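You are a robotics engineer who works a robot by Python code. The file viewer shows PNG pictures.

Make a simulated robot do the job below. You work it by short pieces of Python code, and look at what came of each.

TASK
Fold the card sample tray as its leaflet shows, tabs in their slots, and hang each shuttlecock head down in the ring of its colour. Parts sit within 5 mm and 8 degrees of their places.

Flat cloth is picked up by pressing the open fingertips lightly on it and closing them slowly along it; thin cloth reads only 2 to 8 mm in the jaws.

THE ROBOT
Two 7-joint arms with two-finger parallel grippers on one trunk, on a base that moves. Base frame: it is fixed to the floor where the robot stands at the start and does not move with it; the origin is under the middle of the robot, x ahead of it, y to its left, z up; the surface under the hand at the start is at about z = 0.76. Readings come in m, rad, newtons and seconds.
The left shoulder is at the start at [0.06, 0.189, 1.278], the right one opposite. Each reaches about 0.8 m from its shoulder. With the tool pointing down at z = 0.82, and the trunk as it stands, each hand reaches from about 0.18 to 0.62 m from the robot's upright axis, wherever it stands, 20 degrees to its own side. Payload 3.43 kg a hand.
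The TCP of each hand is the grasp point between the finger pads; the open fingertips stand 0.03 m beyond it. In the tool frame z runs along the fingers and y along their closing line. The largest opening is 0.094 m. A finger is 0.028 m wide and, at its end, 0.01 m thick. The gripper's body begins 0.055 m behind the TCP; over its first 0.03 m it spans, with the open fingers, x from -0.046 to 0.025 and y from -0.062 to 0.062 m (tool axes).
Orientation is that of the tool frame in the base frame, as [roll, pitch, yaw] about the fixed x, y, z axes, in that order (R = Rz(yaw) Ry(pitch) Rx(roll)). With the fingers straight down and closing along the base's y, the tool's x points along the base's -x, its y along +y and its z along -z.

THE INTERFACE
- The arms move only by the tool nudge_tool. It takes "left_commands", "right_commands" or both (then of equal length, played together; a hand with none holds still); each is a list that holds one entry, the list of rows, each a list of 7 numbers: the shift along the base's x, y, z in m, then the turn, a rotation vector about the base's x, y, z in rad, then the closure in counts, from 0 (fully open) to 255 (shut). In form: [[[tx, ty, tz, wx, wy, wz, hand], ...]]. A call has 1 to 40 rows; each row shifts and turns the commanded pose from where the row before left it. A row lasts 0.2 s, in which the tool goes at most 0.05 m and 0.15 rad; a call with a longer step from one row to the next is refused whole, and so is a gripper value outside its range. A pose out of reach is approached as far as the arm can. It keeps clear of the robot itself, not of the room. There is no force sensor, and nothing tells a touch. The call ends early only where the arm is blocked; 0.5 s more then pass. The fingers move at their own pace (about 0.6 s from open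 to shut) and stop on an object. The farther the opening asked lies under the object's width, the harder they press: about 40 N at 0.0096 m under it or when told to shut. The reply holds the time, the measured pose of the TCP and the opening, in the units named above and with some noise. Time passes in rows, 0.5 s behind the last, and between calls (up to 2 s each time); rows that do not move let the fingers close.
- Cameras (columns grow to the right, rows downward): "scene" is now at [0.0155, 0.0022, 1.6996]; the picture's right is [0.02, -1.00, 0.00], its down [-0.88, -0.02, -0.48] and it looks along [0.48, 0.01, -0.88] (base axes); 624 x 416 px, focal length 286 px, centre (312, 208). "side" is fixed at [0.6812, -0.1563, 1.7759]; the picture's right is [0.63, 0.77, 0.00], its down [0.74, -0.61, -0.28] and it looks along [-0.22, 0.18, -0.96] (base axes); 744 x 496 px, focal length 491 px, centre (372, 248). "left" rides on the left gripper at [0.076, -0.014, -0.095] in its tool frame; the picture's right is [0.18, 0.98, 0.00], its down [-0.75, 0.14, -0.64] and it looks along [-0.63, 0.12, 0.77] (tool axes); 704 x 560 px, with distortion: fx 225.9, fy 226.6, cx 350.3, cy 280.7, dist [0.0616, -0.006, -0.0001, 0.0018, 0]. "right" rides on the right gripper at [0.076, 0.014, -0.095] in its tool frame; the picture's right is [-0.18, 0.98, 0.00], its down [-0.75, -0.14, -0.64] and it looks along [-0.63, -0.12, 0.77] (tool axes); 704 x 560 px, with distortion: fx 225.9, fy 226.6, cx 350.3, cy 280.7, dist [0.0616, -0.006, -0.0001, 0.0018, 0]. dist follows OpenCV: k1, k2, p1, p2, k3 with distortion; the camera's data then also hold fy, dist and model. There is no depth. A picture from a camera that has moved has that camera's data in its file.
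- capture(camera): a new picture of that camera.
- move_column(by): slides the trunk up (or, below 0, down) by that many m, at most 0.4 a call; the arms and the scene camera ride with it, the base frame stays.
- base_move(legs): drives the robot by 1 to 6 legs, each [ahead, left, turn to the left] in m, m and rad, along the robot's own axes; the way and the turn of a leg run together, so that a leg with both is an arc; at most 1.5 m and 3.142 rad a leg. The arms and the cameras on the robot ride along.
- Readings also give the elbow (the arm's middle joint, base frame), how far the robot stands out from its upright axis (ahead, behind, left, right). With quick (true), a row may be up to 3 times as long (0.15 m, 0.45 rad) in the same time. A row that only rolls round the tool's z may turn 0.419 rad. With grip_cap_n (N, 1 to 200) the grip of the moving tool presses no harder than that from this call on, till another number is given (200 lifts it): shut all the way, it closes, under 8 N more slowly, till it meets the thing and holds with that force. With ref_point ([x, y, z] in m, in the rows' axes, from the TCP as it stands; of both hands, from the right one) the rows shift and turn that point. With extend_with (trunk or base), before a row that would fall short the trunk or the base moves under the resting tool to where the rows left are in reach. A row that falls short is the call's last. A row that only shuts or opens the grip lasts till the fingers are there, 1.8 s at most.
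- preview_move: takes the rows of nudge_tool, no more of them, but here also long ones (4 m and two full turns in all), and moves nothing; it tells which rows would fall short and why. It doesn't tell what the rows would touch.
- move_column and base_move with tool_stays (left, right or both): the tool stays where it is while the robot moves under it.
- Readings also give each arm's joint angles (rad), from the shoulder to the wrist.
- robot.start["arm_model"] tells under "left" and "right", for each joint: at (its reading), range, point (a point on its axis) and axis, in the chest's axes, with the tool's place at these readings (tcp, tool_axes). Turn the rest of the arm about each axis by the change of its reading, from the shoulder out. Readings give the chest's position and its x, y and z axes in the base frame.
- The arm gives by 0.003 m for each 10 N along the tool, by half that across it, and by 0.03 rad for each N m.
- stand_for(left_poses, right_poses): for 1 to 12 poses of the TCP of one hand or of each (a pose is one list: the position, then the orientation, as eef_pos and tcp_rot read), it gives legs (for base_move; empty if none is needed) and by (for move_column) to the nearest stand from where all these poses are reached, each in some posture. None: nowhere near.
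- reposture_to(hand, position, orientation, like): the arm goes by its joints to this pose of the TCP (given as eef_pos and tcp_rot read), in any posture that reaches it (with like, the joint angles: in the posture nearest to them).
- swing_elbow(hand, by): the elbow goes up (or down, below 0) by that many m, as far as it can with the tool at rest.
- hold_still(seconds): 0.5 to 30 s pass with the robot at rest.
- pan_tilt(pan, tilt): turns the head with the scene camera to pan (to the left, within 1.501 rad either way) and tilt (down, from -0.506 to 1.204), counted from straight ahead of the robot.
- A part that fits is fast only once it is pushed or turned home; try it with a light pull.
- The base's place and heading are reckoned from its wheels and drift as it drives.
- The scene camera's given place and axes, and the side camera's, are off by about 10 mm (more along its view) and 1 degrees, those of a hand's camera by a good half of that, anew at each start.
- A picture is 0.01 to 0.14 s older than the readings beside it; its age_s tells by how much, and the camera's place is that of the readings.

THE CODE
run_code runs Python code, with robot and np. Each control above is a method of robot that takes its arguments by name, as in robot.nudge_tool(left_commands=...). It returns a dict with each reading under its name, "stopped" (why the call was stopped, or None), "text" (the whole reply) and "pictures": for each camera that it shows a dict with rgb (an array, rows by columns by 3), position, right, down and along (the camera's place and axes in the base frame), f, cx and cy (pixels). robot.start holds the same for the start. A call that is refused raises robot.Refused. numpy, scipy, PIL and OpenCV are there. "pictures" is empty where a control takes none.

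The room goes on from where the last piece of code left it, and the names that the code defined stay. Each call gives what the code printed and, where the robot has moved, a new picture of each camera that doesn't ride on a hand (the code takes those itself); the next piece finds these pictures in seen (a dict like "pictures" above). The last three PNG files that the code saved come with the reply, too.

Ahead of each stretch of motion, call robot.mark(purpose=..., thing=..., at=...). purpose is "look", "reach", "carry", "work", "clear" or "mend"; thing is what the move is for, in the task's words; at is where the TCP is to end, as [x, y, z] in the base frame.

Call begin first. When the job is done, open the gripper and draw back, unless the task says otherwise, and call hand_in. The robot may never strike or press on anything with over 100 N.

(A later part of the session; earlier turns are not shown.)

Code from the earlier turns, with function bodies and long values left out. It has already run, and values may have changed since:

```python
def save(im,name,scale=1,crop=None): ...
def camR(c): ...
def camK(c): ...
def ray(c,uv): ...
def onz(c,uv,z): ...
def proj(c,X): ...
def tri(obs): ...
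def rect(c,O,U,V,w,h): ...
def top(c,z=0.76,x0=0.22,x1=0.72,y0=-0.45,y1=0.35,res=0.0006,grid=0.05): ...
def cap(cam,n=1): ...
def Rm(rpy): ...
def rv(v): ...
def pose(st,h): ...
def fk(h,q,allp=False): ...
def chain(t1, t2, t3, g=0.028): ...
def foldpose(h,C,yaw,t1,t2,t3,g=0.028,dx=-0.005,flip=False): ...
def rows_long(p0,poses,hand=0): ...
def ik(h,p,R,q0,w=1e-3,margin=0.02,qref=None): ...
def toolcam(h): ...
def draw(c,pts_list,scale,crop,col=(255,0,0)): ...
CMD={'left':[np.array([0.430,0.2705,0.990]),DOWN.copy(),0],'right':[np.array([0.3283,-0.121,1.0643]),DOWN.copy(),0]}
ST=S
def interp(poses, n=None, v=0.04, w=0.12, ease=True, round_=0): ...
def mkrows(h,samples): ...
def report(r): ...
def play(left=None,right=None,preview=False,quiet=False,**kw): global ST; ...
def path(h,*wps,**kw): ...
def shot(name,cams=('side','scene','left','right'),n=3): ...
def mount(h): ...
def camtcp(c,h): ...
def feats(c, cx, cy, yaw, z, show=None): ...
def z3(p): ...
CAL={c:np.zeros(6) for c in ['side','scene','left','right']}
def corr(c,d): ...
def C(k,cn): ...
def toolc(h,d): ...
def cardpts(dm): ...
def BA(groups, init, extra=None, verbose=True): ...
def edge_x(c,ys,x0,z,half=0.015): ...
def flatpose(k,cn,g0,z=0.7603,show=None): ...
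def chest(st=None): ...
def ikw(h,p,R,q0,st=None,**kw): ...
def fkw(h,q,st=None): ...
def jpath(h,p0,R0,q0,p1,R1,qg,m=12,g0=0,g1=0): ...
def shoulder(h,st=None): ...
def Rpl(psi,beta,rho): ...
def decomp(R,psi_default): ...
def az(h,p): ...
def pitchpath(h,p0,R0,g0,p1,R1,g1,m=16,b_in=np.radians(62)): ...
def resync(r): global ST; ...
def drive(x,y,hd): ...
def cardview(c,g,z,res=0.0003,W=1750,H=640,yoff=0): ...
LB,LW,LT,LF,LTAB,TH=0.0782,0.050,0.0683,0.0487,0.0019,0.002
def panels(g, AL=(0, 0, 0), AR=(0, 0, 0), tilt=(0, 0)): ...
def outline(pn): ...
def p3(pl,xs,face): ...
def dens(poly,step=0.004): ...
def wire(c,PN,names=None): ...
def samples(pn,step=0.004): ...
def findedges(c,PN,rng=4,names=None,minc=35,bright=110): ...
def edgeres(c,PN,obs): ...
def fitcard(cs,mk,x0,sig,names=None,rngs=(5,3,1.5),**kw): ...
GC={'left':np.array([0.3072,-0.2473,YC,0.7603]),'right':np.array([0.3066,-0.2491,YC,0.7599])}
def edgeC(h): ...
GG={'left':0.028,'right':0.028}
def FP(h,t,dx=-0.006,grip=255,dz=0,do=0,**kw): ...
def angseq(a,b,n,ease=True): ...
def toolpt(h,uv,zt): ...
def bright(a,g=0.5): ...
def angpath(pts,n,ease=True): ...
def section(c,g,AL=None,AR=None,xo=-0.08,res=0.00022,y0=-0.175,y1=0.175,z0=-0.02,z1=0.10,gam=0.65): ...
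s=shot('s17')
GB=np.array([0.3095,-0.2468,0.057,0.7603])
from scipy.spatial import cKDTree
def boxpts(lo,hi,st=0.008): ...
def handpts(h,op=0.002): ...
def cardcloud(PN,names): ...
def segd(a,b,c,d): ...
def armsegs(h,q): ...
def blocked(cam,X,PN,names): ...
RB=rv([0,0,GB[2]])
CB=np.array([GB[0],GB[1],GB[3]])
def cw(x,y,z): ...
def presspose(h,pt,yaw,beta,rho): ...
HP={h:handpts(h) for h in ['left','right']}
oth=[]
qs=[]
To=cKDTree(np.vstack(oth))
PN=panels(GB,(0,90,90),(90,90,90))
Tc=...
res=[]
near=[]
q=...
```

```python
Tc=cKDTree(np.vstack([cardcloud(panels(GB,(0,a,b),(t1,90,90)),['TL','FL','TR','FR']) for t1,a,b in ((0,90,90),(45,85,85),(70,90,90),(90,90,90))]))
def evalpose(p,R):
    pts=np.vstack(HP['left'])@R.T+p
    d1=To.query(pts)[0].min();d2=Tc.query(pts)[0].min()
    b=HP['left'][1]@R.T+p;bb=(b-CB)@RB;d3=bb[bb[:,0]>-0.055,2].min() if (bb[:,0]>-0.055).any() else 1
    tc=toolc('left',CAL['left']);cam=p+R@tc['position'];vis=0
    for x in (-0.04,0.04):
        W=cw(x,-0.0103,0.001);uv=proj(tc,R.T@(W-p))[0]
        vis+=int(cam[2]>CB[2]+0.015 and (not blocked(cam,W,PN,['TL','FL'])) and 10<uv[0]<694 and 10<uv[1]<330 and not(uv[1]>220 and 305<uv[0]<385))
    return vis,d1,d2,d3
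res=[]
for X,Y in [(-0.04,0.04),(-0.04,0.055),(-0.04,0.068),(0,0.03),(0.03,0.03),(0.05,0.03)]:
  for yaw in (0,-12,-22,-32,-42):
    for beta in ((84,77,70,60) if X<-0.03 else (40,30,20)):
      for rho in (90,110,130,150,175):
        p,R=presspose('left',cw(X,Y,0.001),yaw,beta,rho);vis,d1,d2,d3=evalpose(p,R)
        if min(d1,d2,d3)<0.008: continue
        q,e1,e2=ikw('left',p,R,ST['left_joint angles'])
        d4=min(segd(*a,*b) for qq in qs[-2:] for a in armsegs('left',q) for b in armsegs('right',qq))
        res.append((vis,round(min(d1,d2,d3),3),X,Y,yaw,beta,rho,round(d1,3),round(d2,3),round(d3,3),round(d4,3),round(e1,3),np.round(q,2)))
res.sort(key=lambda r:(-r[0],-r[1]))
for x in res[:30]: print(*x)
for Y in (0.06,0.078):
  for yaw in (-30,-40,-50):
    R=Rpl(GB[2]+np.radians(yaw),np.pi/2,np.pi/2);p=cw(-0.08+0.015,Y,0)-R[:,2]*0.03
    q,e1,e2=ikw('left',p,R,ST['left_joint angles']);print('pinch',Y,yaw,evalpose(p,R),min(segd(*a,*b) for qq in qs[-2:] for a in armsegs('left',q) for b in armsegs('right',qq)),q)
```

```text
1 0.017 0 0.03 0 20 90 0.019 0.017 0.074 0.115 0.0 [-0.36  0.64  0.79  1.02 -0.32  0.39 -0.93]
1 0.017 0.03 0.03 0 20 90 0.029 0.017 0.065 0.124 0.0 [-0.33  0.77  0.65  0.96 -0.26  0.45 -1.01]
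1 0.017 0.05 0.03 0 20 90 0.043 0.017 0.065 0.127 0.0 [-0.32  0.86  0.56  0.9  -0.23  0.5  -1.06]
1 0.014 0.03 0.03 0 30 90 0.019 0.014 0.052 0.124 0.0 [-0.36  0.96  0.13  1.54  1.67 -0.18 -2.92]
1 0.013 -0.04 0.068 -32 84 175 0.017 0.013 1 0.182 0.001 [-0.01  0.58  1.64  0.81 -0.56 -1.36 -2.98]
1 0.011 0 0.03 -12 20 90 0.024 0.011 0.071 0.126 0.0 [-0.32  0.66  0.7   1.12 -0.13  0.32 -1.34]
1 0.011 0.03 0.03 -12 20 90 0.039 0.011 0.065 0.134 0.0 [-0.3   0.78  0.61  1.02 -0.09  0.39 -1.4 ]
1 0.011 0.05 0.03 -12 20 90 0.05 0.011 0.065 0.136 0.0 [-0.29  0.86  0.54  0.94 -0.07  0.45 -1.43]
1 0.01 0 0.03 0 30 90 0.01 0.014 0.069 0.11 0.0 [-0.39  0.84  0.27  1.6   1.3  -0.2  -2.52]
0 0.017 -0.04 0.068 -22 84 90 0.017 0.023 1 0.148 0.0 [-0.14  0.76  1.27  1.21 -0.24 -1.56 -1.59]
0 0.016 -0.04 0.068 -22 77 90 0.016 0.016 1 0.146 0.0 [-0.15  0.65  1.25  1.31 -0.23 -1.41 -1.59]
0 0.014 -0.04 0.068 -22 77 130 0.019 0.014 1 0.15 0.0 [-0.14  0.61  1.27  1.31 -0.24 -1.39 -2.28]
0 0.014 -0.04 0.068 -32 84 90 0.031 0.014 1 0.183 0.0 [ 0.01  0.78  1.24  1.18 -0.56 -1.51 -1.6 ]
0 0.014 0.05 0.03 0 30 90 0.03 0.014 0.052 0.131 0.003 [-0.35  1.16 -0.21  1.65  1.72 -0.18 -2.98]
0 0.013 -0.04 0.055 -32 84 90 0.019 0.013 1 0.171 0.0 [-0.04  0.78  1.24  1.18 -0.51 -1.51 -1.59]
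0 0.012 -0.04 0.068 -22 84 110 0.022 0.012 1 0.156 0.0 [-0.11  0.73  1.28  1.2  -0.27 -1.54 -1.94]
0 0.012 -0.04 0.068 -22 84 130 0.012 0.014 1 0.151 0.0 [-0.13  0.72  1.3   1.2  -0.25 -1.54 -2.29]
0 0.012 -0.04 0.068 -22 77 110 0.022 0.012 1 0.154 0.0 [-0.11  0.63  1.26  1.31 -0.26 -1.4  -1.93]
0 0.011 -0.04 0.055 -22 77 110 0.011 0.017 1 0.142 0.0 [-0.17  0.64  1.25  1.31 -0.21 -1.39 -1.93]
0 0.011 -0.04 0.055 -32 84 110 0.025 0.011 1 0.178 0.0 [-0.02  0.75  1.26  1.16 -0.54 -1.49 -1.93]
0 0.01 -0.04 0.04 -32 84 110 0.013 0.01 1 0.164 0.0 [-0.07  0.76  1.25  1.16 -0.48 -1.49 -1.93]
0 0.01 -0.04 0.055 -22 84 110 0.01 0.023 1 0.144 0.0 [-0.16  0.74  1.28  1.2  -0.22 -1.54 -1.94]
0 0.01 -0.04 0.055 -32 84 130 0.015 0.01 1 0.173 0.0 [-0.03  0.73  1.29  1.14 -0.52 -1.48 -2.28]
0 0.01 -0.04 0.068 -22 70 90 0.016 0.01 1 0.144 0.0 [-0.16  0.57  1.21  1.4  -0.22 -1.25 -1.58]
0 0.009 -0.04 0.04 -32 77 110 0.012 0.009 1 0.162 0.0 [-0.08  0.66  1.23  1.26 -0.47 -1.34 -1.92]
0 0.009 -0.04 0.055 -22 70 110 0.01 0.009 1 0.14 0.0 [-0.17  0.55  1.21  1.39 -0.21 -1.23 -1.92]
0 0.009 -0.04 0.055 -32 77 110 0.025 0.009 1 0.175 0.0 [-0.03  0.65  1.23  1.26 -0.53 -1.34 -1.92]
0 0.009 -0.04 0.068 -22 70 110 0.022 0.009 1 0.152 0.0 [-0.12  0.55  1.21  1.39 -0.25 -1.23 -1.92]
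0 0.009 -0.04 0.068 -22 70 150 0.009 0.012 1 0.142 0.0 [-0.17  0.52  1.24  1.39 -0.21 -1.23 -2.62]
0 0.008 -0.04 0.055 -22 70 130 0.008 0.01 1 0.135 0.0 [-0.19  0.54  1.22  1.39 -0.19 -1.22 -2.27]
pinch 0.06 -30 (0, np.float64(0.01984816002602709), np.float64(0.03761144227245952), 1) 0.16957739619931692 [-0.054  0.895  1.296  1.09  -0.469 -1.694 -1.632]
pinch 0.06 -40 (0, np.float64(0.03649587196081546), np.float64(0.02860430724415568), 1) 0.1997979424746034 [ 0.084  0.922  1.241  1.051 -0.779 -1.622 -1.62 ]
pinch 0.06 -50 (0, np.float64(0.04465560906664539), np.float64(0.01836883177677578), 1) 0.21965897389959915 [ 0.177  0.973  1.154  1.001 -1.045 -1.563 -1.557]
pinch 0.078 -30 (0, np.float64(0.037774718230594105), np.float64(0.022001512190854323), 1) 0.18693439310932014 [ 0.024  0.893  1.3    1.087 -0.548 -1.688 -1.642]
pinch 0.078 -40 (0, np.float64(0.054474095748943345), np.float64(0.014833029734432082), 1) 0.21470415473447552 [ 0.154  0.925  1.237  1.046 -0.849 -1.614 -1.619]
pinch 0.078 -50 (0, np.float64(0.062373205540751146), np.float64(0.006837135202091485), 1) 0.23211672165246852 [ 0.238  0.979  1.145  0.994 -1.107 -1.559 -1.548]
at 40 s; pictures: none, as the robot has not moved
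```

```python
G24=int(255*(1-0.024/0.094))
def pinch(h,Y,yaw,back=0.0,z=0.0,depth=0.016,grip=G24):
    s=1 if h=='left' else -1
    R=Rpl(GB[2]-s*np.radians(yaw),np.pi/2,s*np.pi/2);return (cw(-0.08+depth,s*Y,z)-R[:,2]*(0.03+back),R,grip)
robot.mark(purpose='reach',thing='card sample tray: hold its base down',at=list(map(float,pinch('left',0.06,35)[0])))
p0,R0,_=CMD['left']
out=(p0+RB@np.array([-0.04,0,0]),R0,G24)
pre=pinch('left',0.06,35,back=0.042,z=0.001)
pre=(pre[0]-[0.0025,0,0],pre[1],G24)
sm=[(p0,R0,G24)]+interp([(p0,R0,G24),out,(pre[0]+RB@np.array([-0.006,0,0.02]),Rpl(GB[2]-np.radians(26),np.pi/2,np.pi/2),G24),pre],n=10,round_=1)
r=play(left=sm)
s=shot('s18')
save(np.vstack([section(C('s18',h),GB,(0,90,89),(0,90,89)) for h in ('left','right')]),'a.png')
save(s['side'],'b.png',4,(50,130,350,410));save(bright(s['left']['rgb'],0.75),'c.png',1.5)
print(camtcp(s['left'],'left')[0]*1000-CMD['left'][0]*1000)
```

```text
t 43.2 stopped None
left pos [ 178.4 -153.1  760.6] err mm [-0.  -0.4 -0.7] rot err deg [0.1 0.  0.1] open 0.0241 q [ 0.136  0.859  1.361  1.124 -0.752 -1.719 -1.712]
right pos [ 227.8 -351.3  827.9] err mm [ 1.4  2.7 -1.6] rot err deg [-0.4 -0.2  0. ] open 0.0009 q [-0.4    0.552  1.375  1.339  0.396 -1.693 -1.511]
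chest [-0.2466, -0.2753, 1.0532] base [-0.2445, -0.2762, 0.053]
[1.57  0.544 0.222]
at 43 s; pictures: scene, side, a.png, b.png, c.png
```

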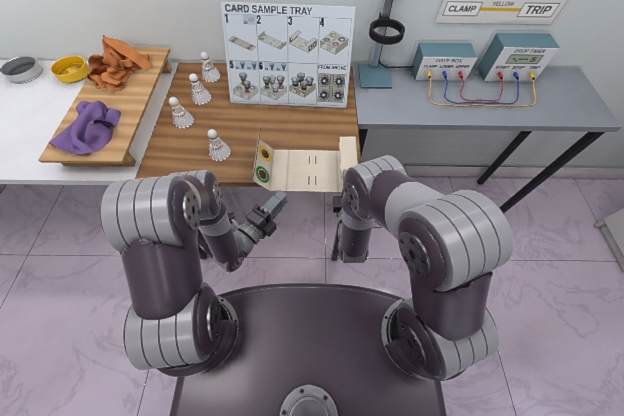

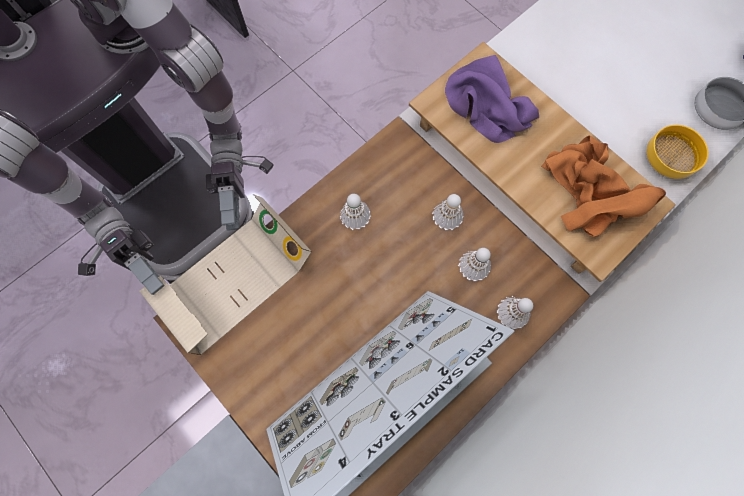

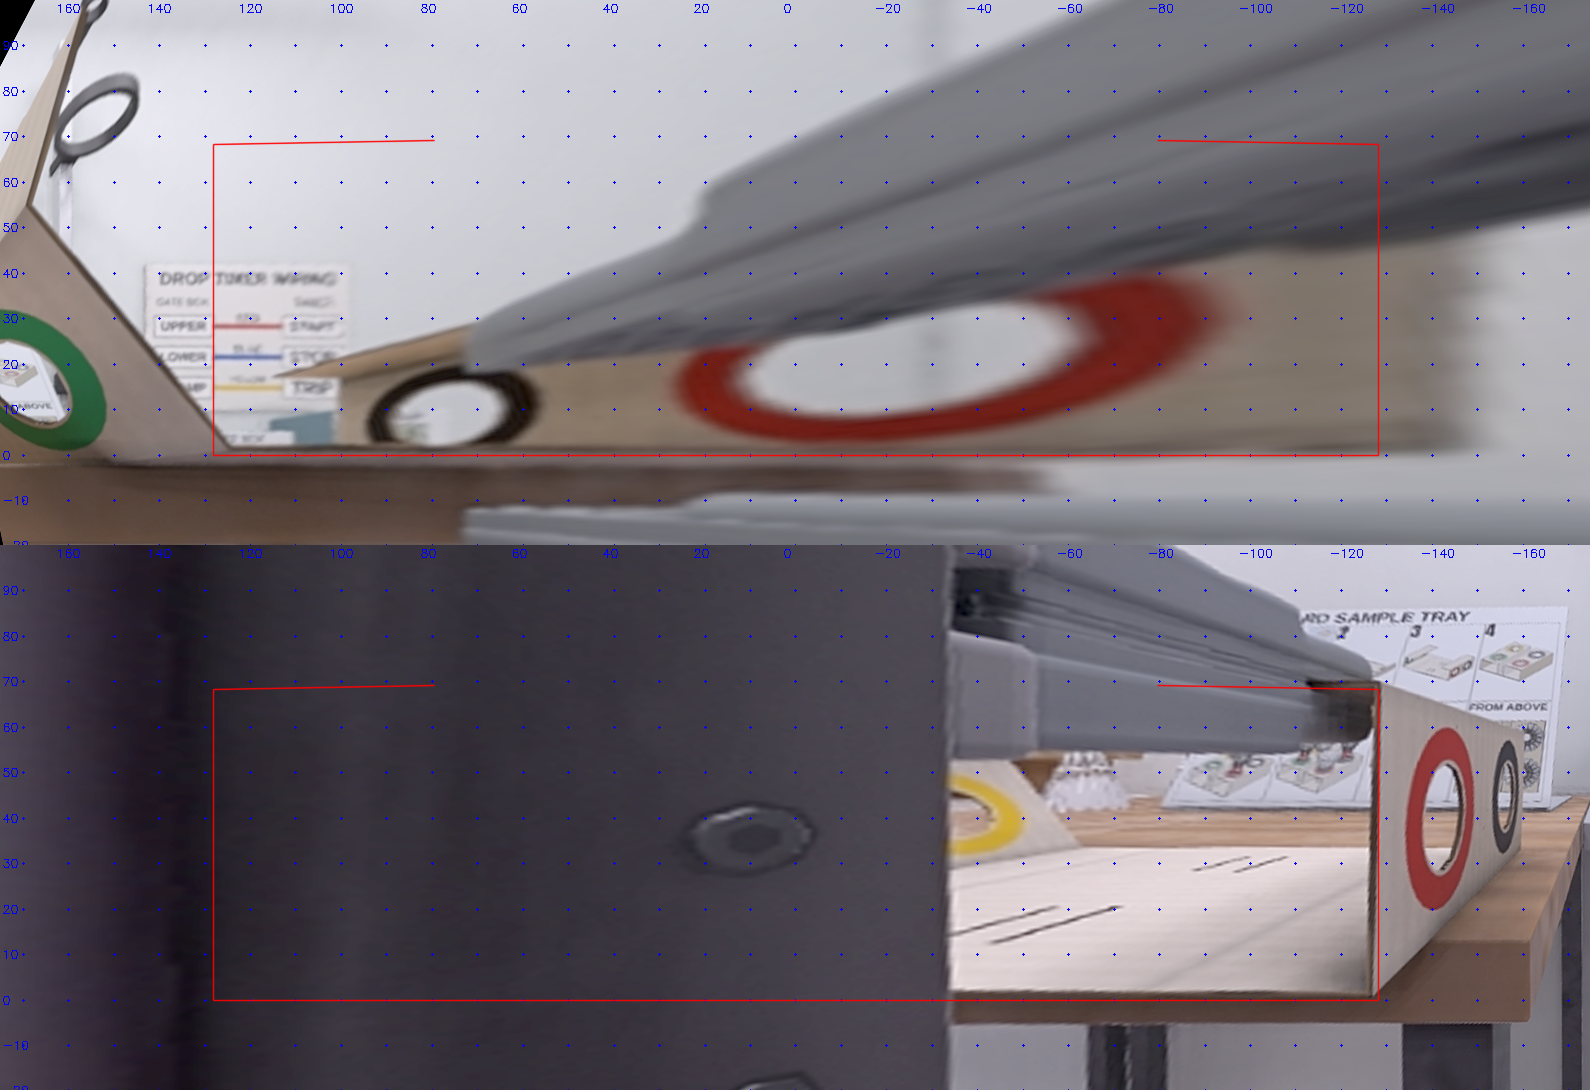

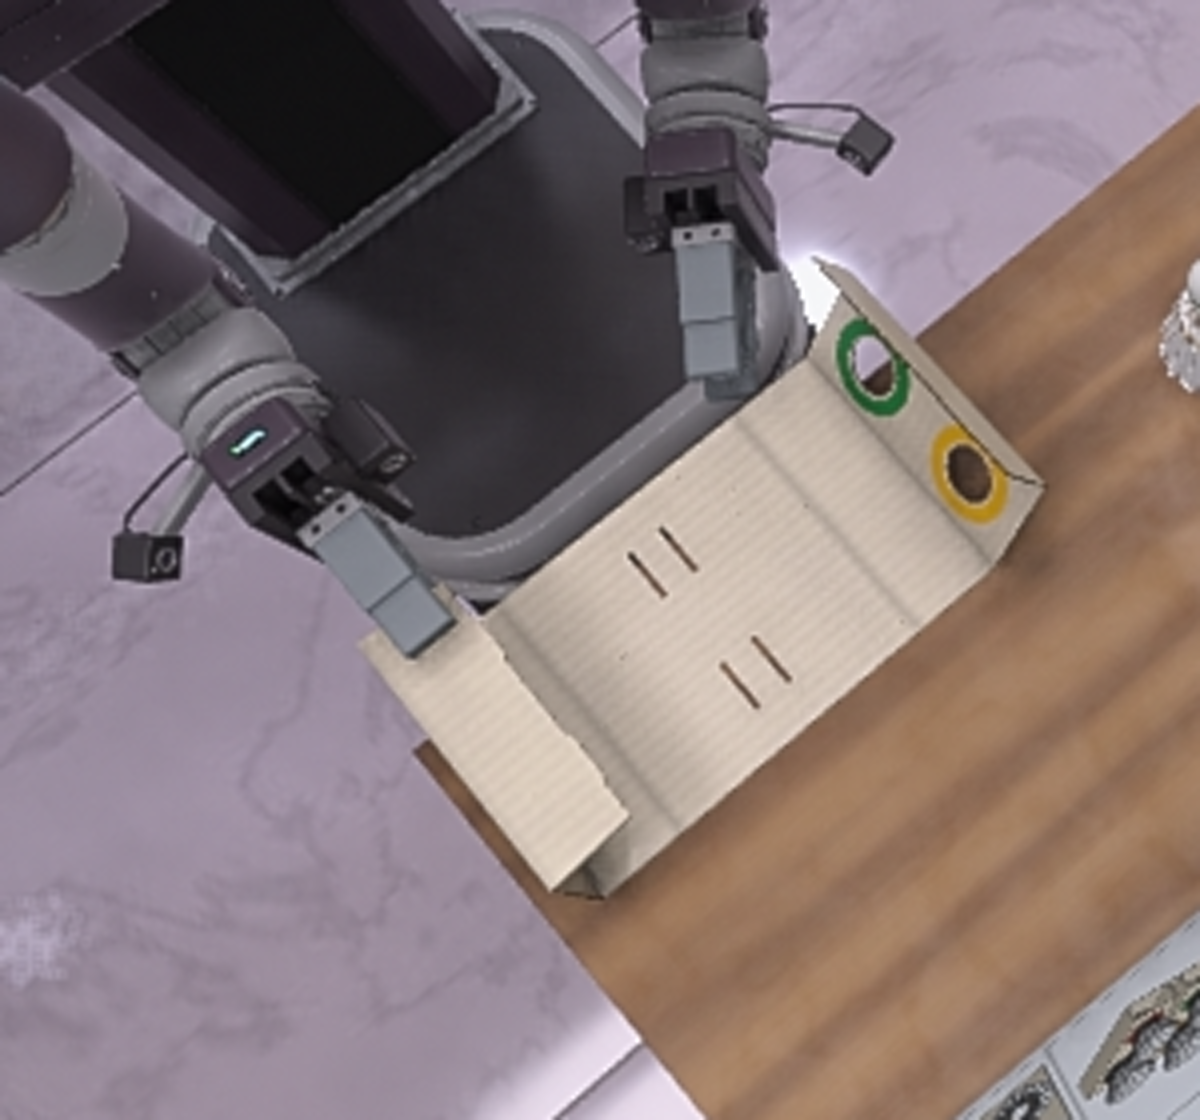

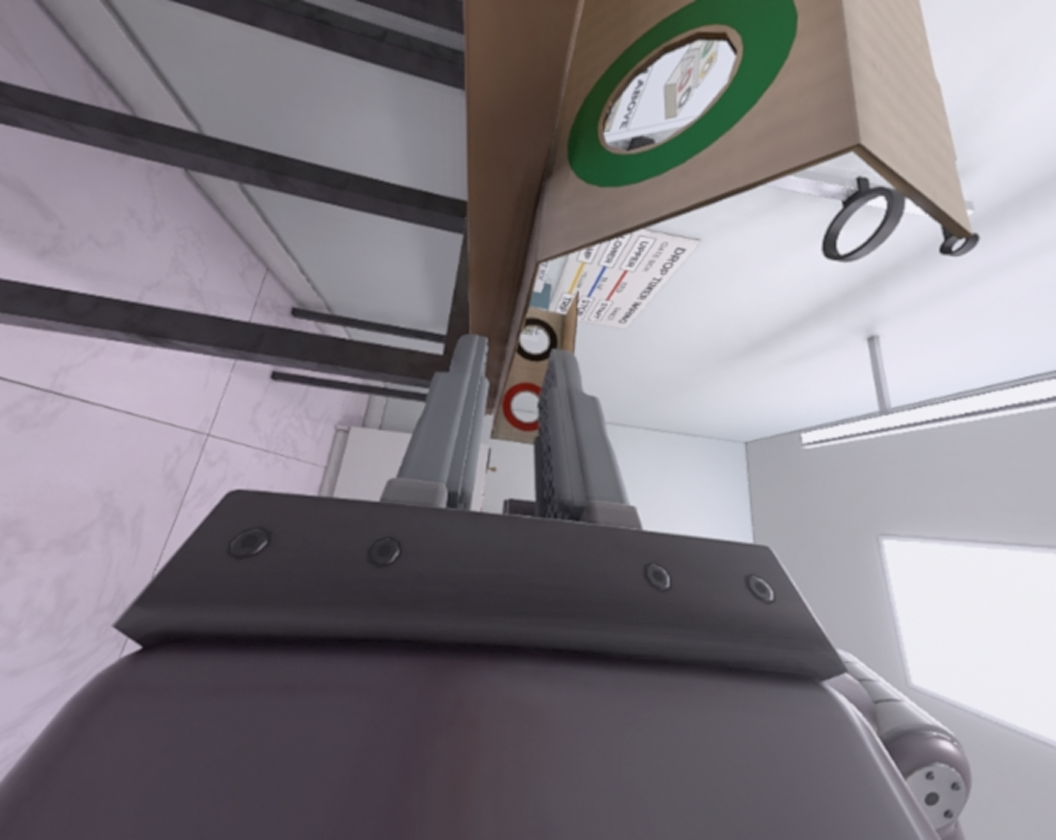

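```python
pp=pinch('left',0.06,35,z=0.0008);pp=(pp[0]-[0.003,0,0],pp[1],G24)
r=play(left=path('left',pp,v=0.02)+[(pp[0],pp[1],255)]*2,grip_cap_n=20)
robot.mark(purpose='work',thing='card sample tray: fold the right wall up, tabs to their slots',at=list(map(float,FP('right',(90,90,90))[0])))
if r['left_opening']<0.006:
    r=play(right=[FP('right',t,dz=-0.0005) for t in angpath([(0,90,89),(50,90,90)],9)])
s=shot('s19')
save(np.vstack([section(C('s19',h),GB,(0,51,55),(50,90,90)) for h in ('left','right')]),'a.png')
save(s['side'],'b.png',4,(50,130,350,410));save(np.hstack([bright(s[h]['rgb'],0.75) for h in ('left','right')]),'c.png',1.15)
```

```text
t 46.0 stopped None
left pos [ 215.3 -175.2  760.4] err mm [ 1.6 -0.4 -0.7] rot err deg [ 0.1 -0.   0.1] open 0.0051 q [ 0.017  0.89   1.292  1.073 -0.625 -1.663 -1.641]
right pos [ 227.5 -351.3  827.9] err mm [ 1.1  2.7 -1.6] rot err deg [-0.5 -0.4  0.2] open 0.0009 q [-0.398  0.553  1.377  1.339  0.394 -1.695 -1.511]
chest [-0.2468, -0.2753, 1.0532] base [-0.2445, -0.2762, 0.053]
t 48.2 stopped None
left pos [ 215.8 -175.   760.7] err mm [ 2.1 -0.2 -0.4] rot err deg [-0.3 -0.1  0.3] open 0.0055 q [ 0.016  0.892  1.292  1.072 -0.621 -1.669 -1.637]
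right pos [ 225.9 -292.2  822.4] err mm [2.9 1.8 0.9] rot err deg [ 0.   0.  -0.3] open 0.0009 q [-0.625  0.672  1.222  1.325  0.63  -1.634 -2.398]
chest [-0.2466, -0.2754, 1.0532] base [-0.2445, -0.2762, 0.053]
at 48 s; pictures: scene, side, a.png, b.png, c.png
```

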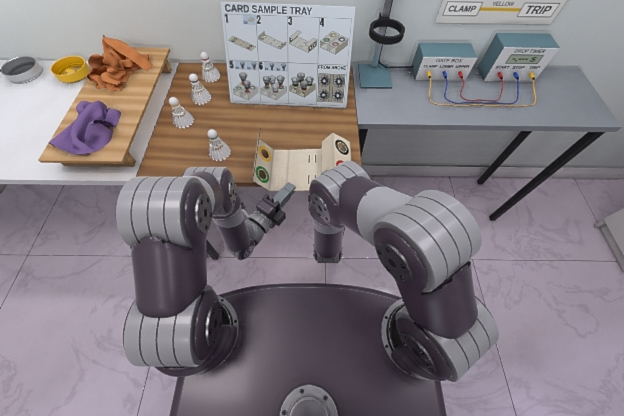

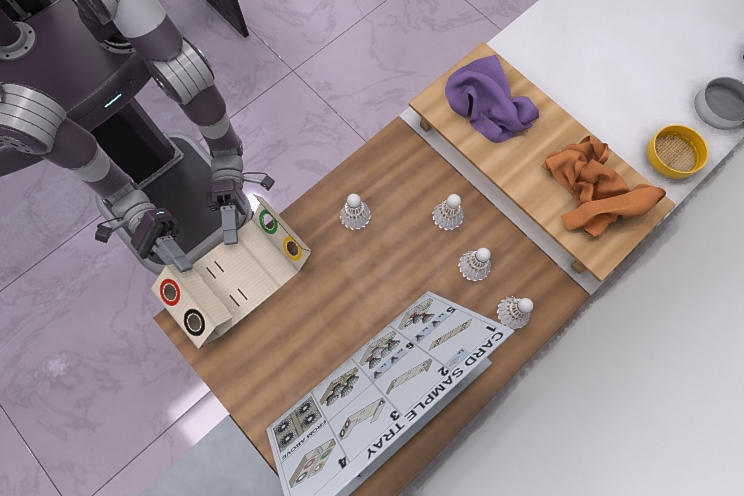

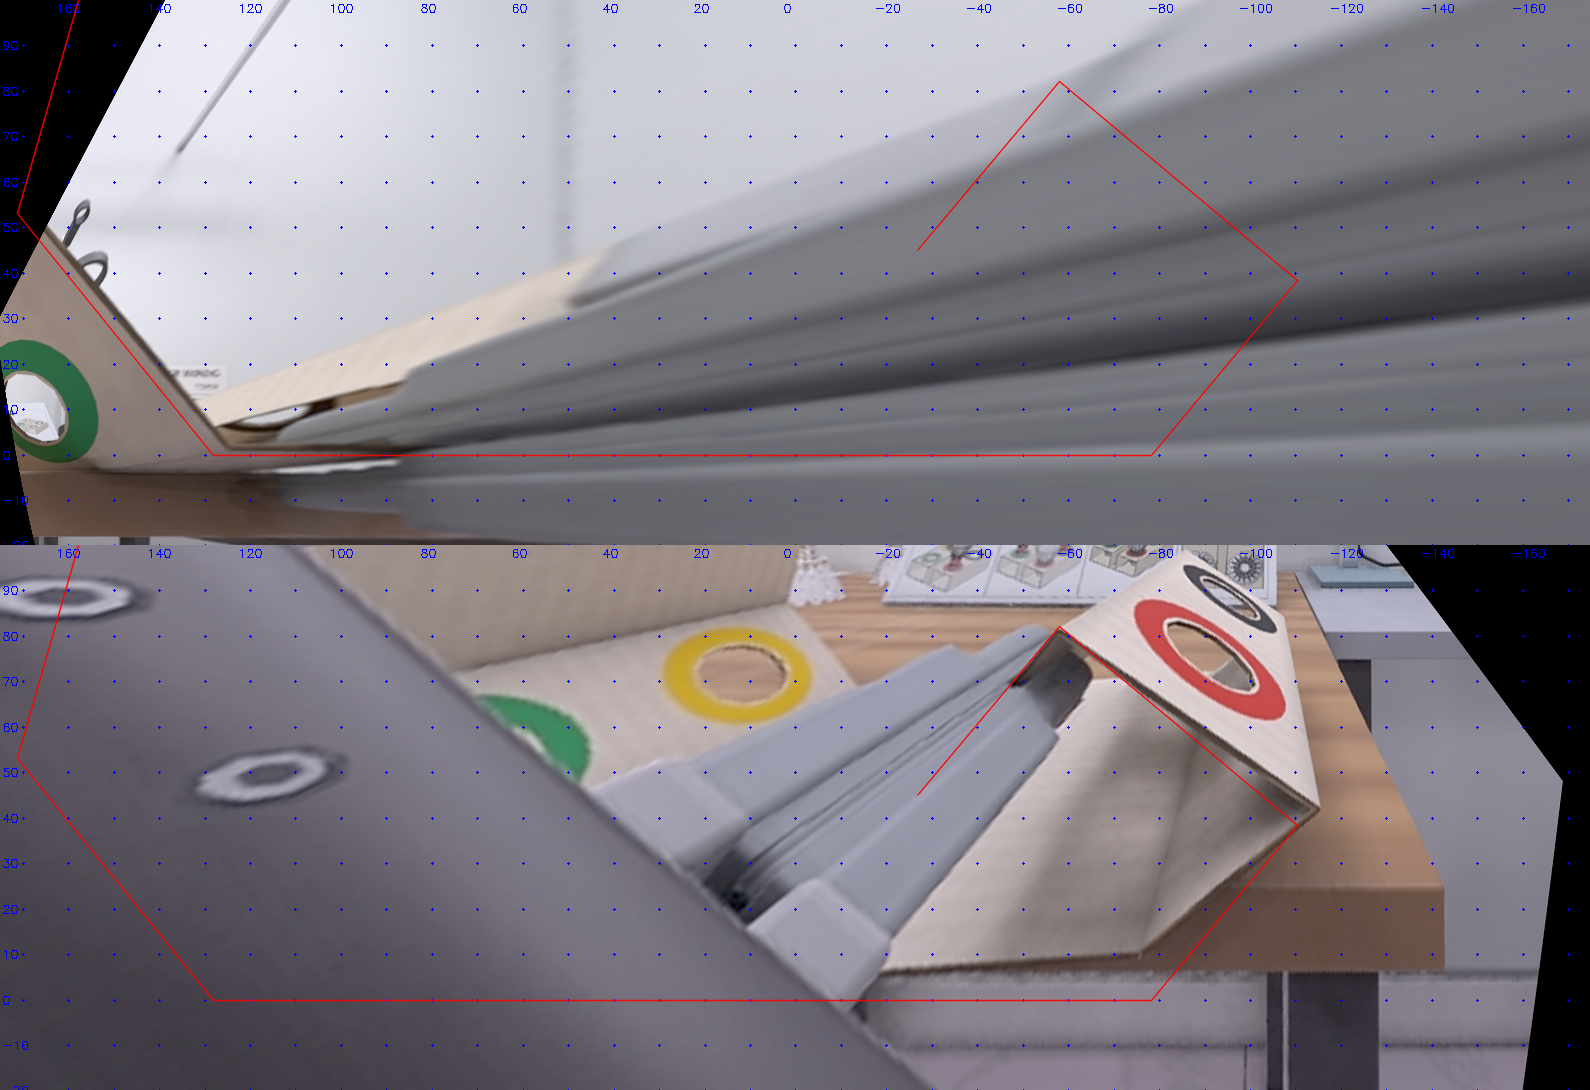

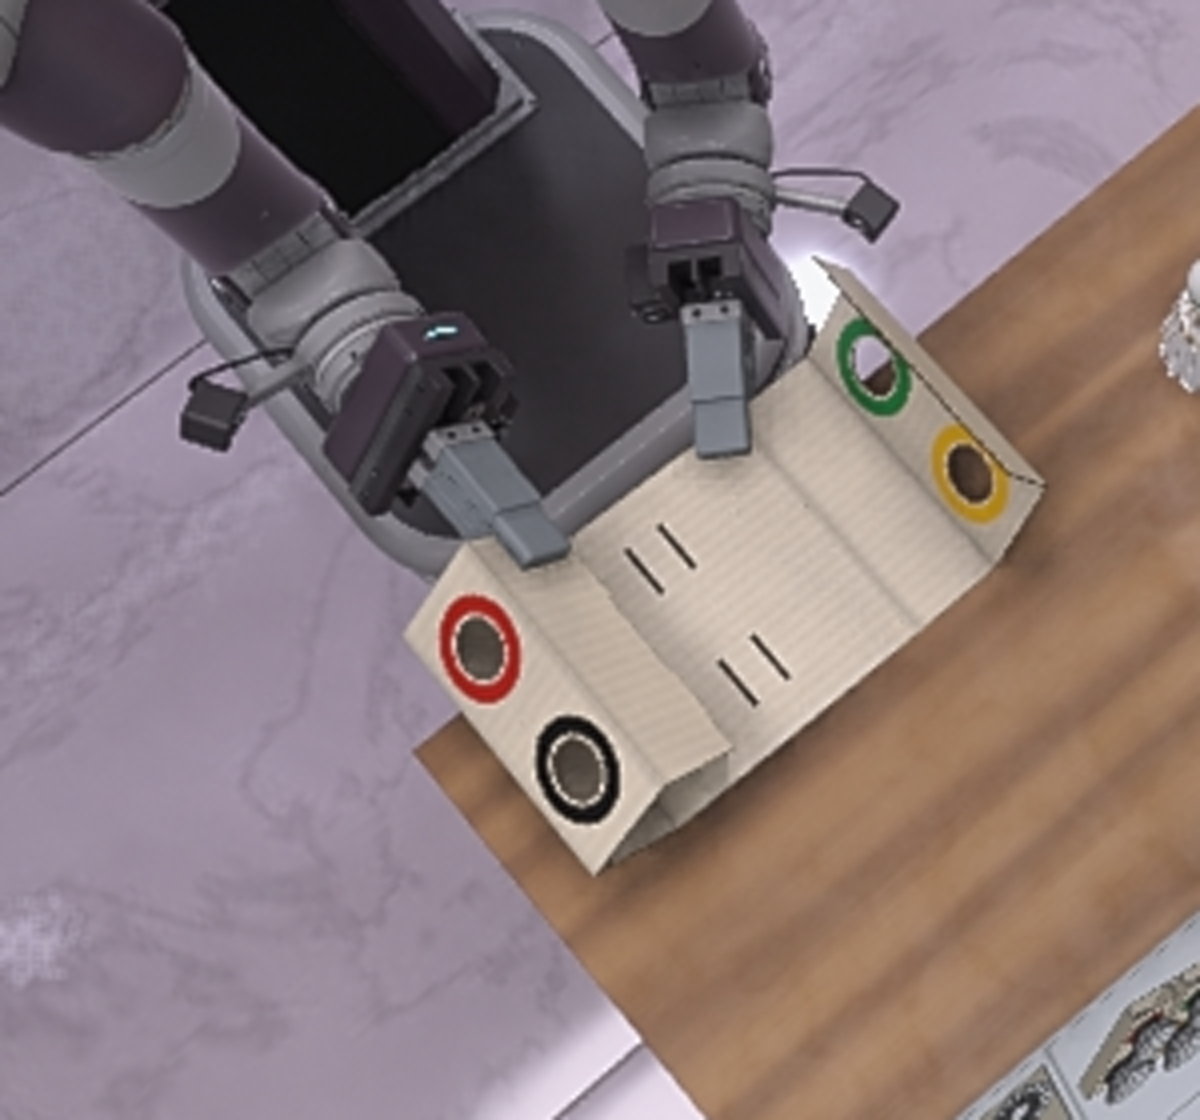

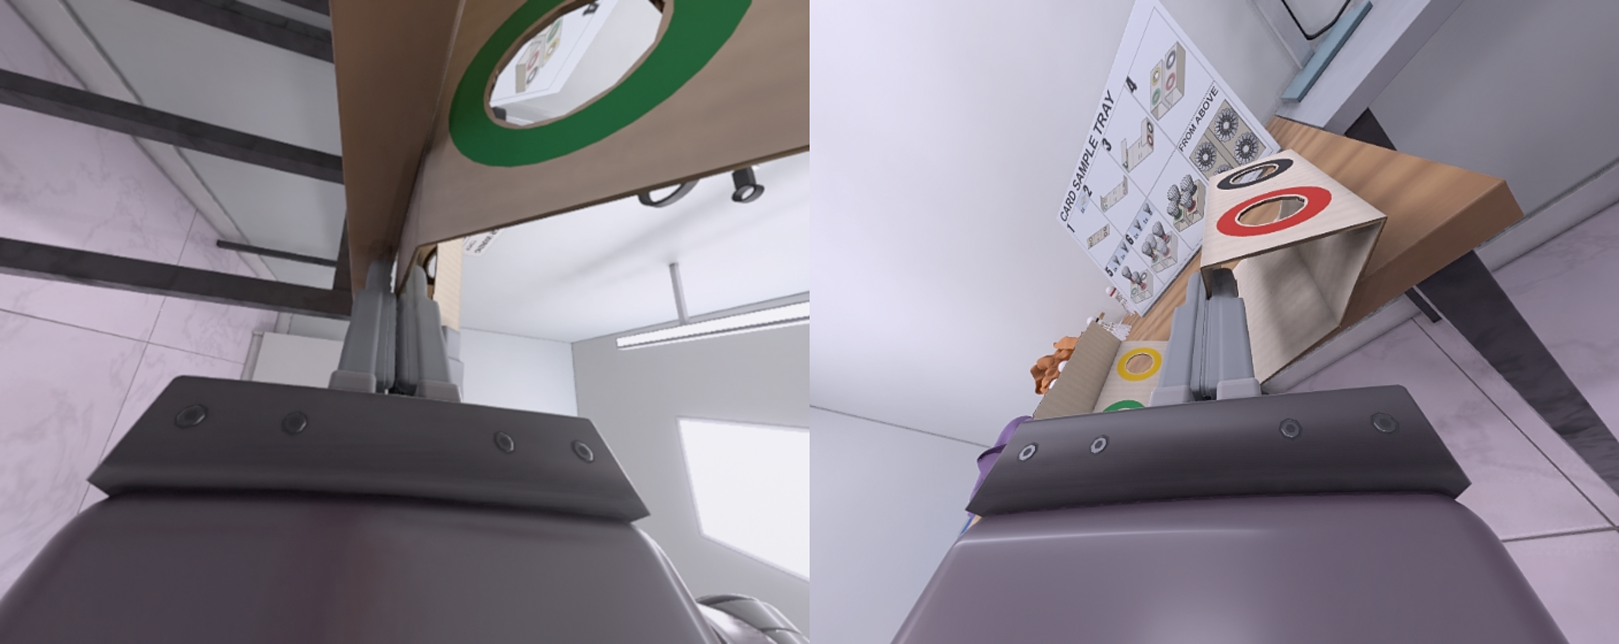

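```python
r=play(right=[FP('right',t,dz=-0.0005) for t in angpath([(50,90,90),(80,90,90)],6)])
s=shot('s20',n=5)
save(section(C('s20','right'),GB,(0,51,55),(80,90,90),y0=-0.11,y1=0.05,z0=-0.015,z1=0.085,res=0.00011,gam=0.8),'a.png')
save(s['side'],'b.png',8,(150,230,290,360));save(np.hstack([bright(s[h]['rgb'],0.75) for h in ('left','right')]),'c.png',1.15)
print(camtcp(s['right'],'right')[0]*1000-CMD['right'][0]*1000, r["right joints allow a turn about the tool's z of"] if "right joints allow a turn about the tool's z of" in r else '')
```

```text
t 49.9 stopped None
left pos [ 215.5 -174.8  760.5] err mm [ 1.8 -0.  -0.6] rot err deg [ 0.  -0.1  0. ] open 0.005 q [ 0.019  0.888  1.293  1.073 -0.628 -1.663 -1.641]
right pos [ 223.  -267.9  791.8] err mm [ 1.4  0.8 -2.4] rot err deg [-0.3 -0.2 -0.3] open 0.0009 q [-0.702  0.852  1.119  1.248  0.705 -1.632 -2.92 ]
chest [-0.2472, -0.2757, 1.0528] base [-0.2445, -0.2762, 0.053]
[ 2.573  0.013 -2.087] [5.934, 0.0]
at 50 s; pictures: scene, side, a.png, b.png, c.png
```

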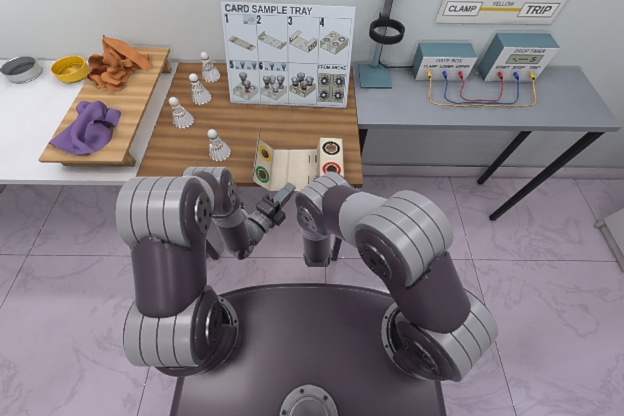

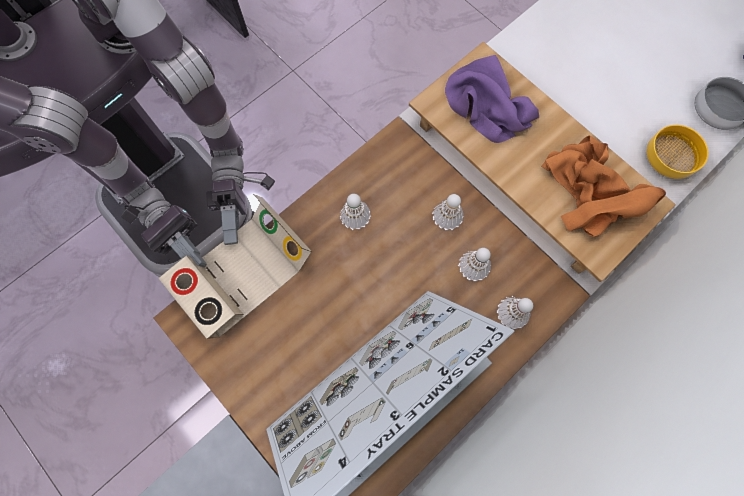

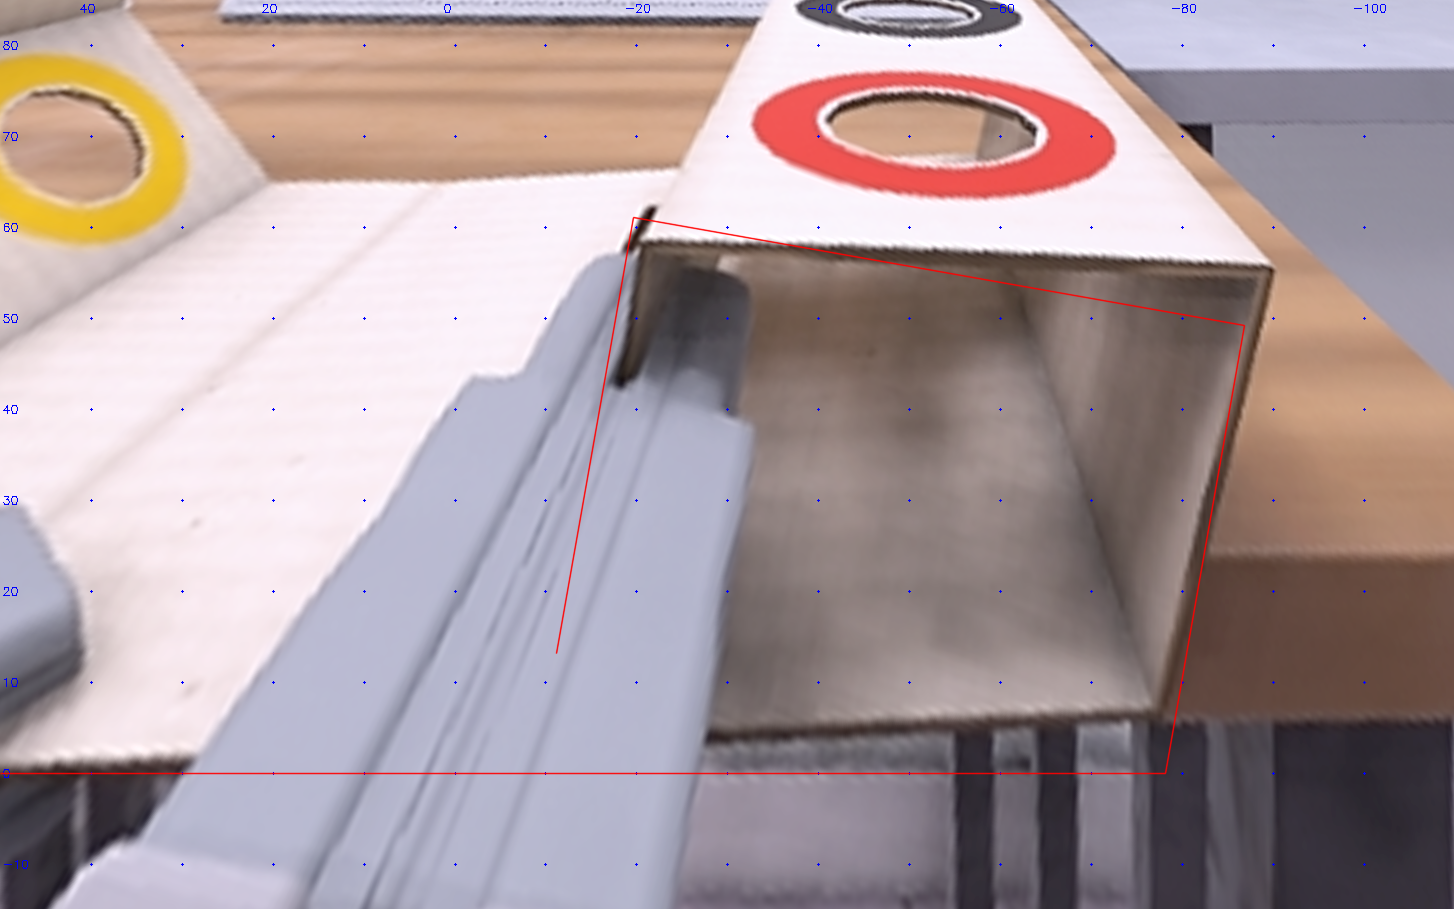

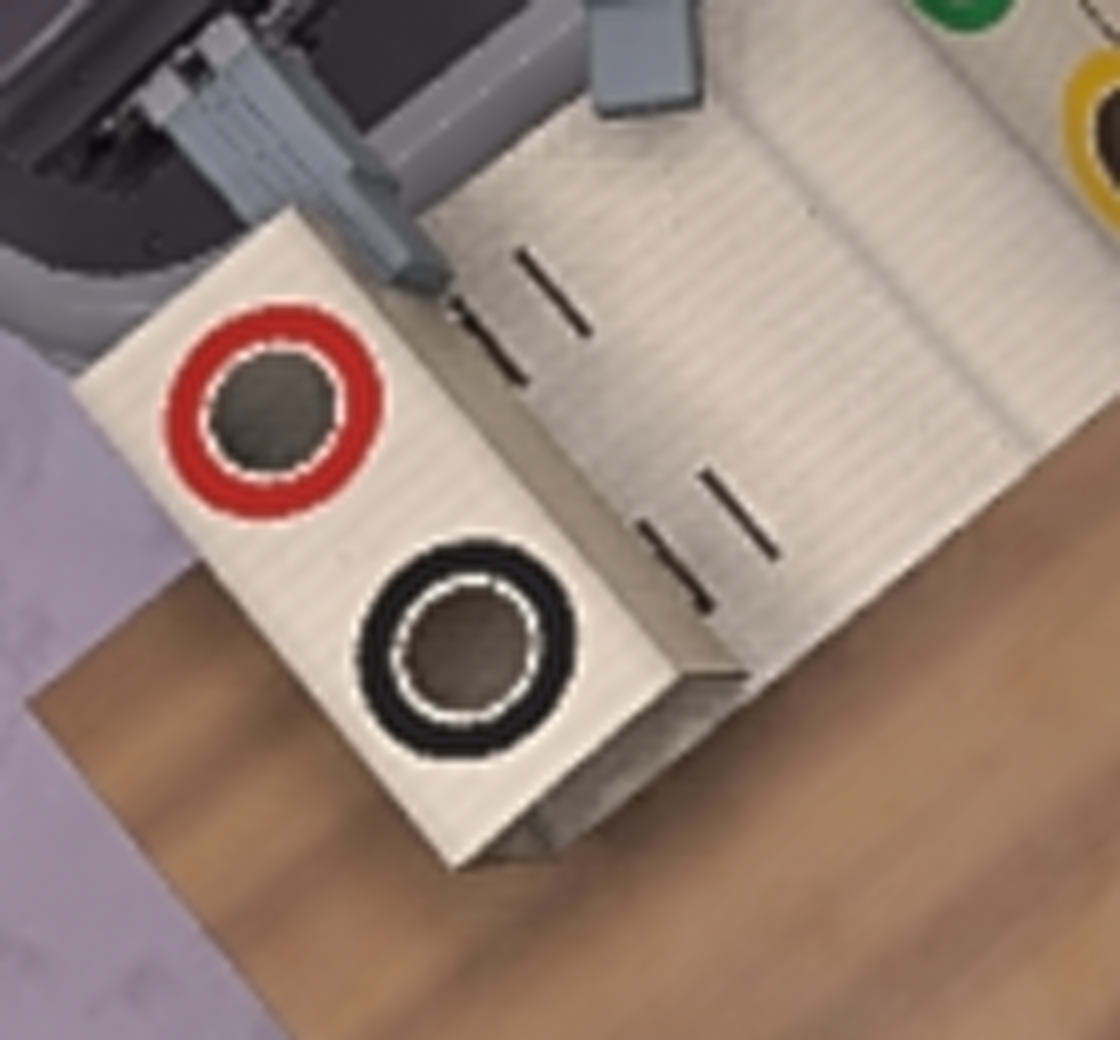

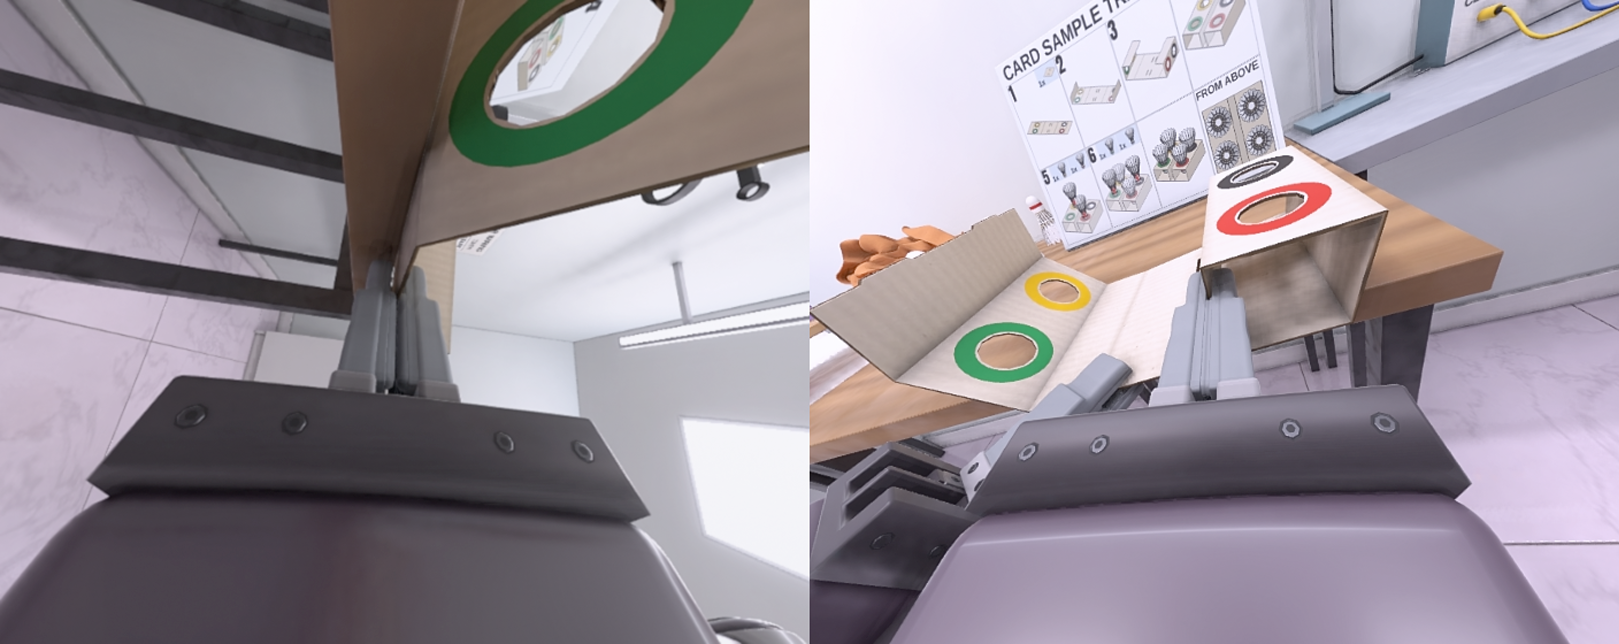

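```python
def TIP(h,yin,z,ang,grip=255,dx=-0.006,flip=False):
    # tab tip at yin (distance from the middle, on this side), height z; flap angle ang (270 = straight down)
    s=1 if h=='left' else -1;a=np.radians(ang);Rz=rv([0,0,GC[h][2]])
    u=np.array([0,s*np.cos(a),np.sin(a)]);zt=np.array([1.,0,0]);xt=u if flip else -u
    p=np.array([dx,s*yin,z])-(LF+LTAB-GG[h])*u
    return (edgeC(h)+Rz@p,Rz@np.array([xt,np.cross(zt,xt),zt]).T,grip)
print(TIP('right',0.0108,0.0108,260)[0]*1000,CMD['right'][0]*1000)
for ang in (264,267,270,273):
    play(right=path('right',TIP('right',0.0084,0.009,ang),n=3)+[TIP('right',0.0084,0.001,ang)],preview=True)
```

```text
[ 221.579 -268.7    794.257] [ 221.58  -268.733  794.226]
PREVIEW 4 every row is in reach
PREVIEW 4 every row is in reach
PREVIEW 4 every row is in reach
PREVIEW 4 every row is in reach
at 50 s; pictures: scene, side
```

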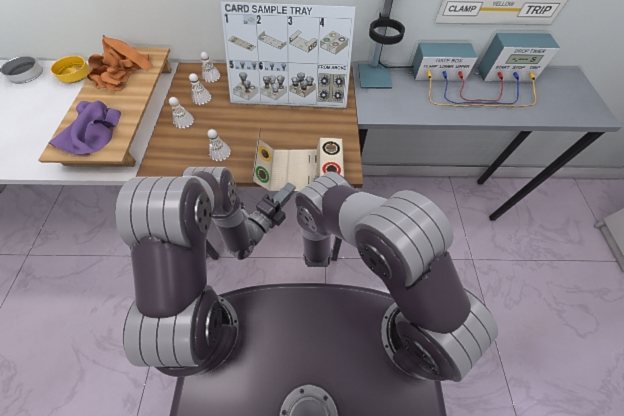

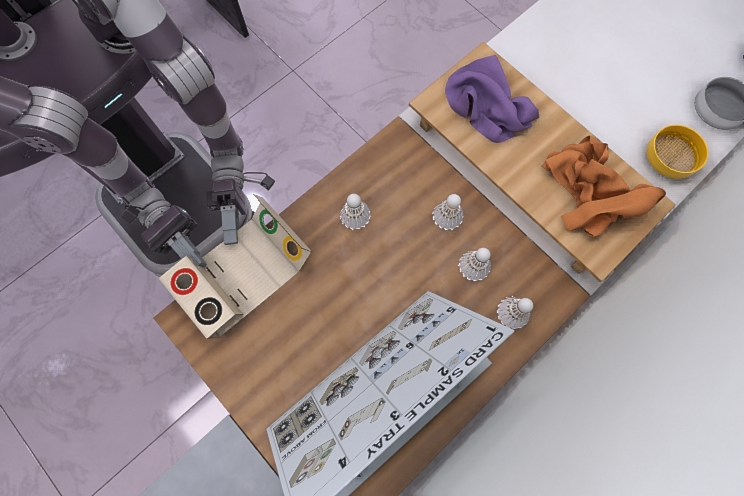

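```python
r=play(right=path('right',TIP('right',0.0084,0.0095,270),n=4)+[TIP('right',0.0084,0.0095,270)])
s=shot('s21',n=5)
save(section(C('s21','right'),GB,(0,51,55),(90,90,90),y0=-0.11,y1=0.05,z0=-0.015,z1=0.085,res=0.00011,gam=0.8),'a.png')
save(s['side'],'b.png',8,(150,230,290,360))
print(camtcp(s['right'],'right')[0]*1000-CMD['right'][0]*1000)
```

```text
t 51.0 stopped None
left pos [ 215.4 -175.   760.5] err mm [ 1.7 -0.2 -0.6] rot err deg [ 0.  -0.1  0.2] open 0.005 q [ 0.017  0.918  1.286  1.052 -0.625 -1.667 -1.641]
right pos [ 222.2 -260.5  791.2] err mm [ 1.   1.9 -2.1] rot err deg [-0.1 -0.3 -0. ] open 0.0009 q [-0.717  1.052  0.78   1.482  0.723 -1.707 -3.03 ]
chest [-0.2454, -0.2765, 1.059] base [-0.2445, -0.2762, 0.053]
[ 3.08   1.297 -0.771]
at 51 s; pictures: scene, side, a.png, b.png
```

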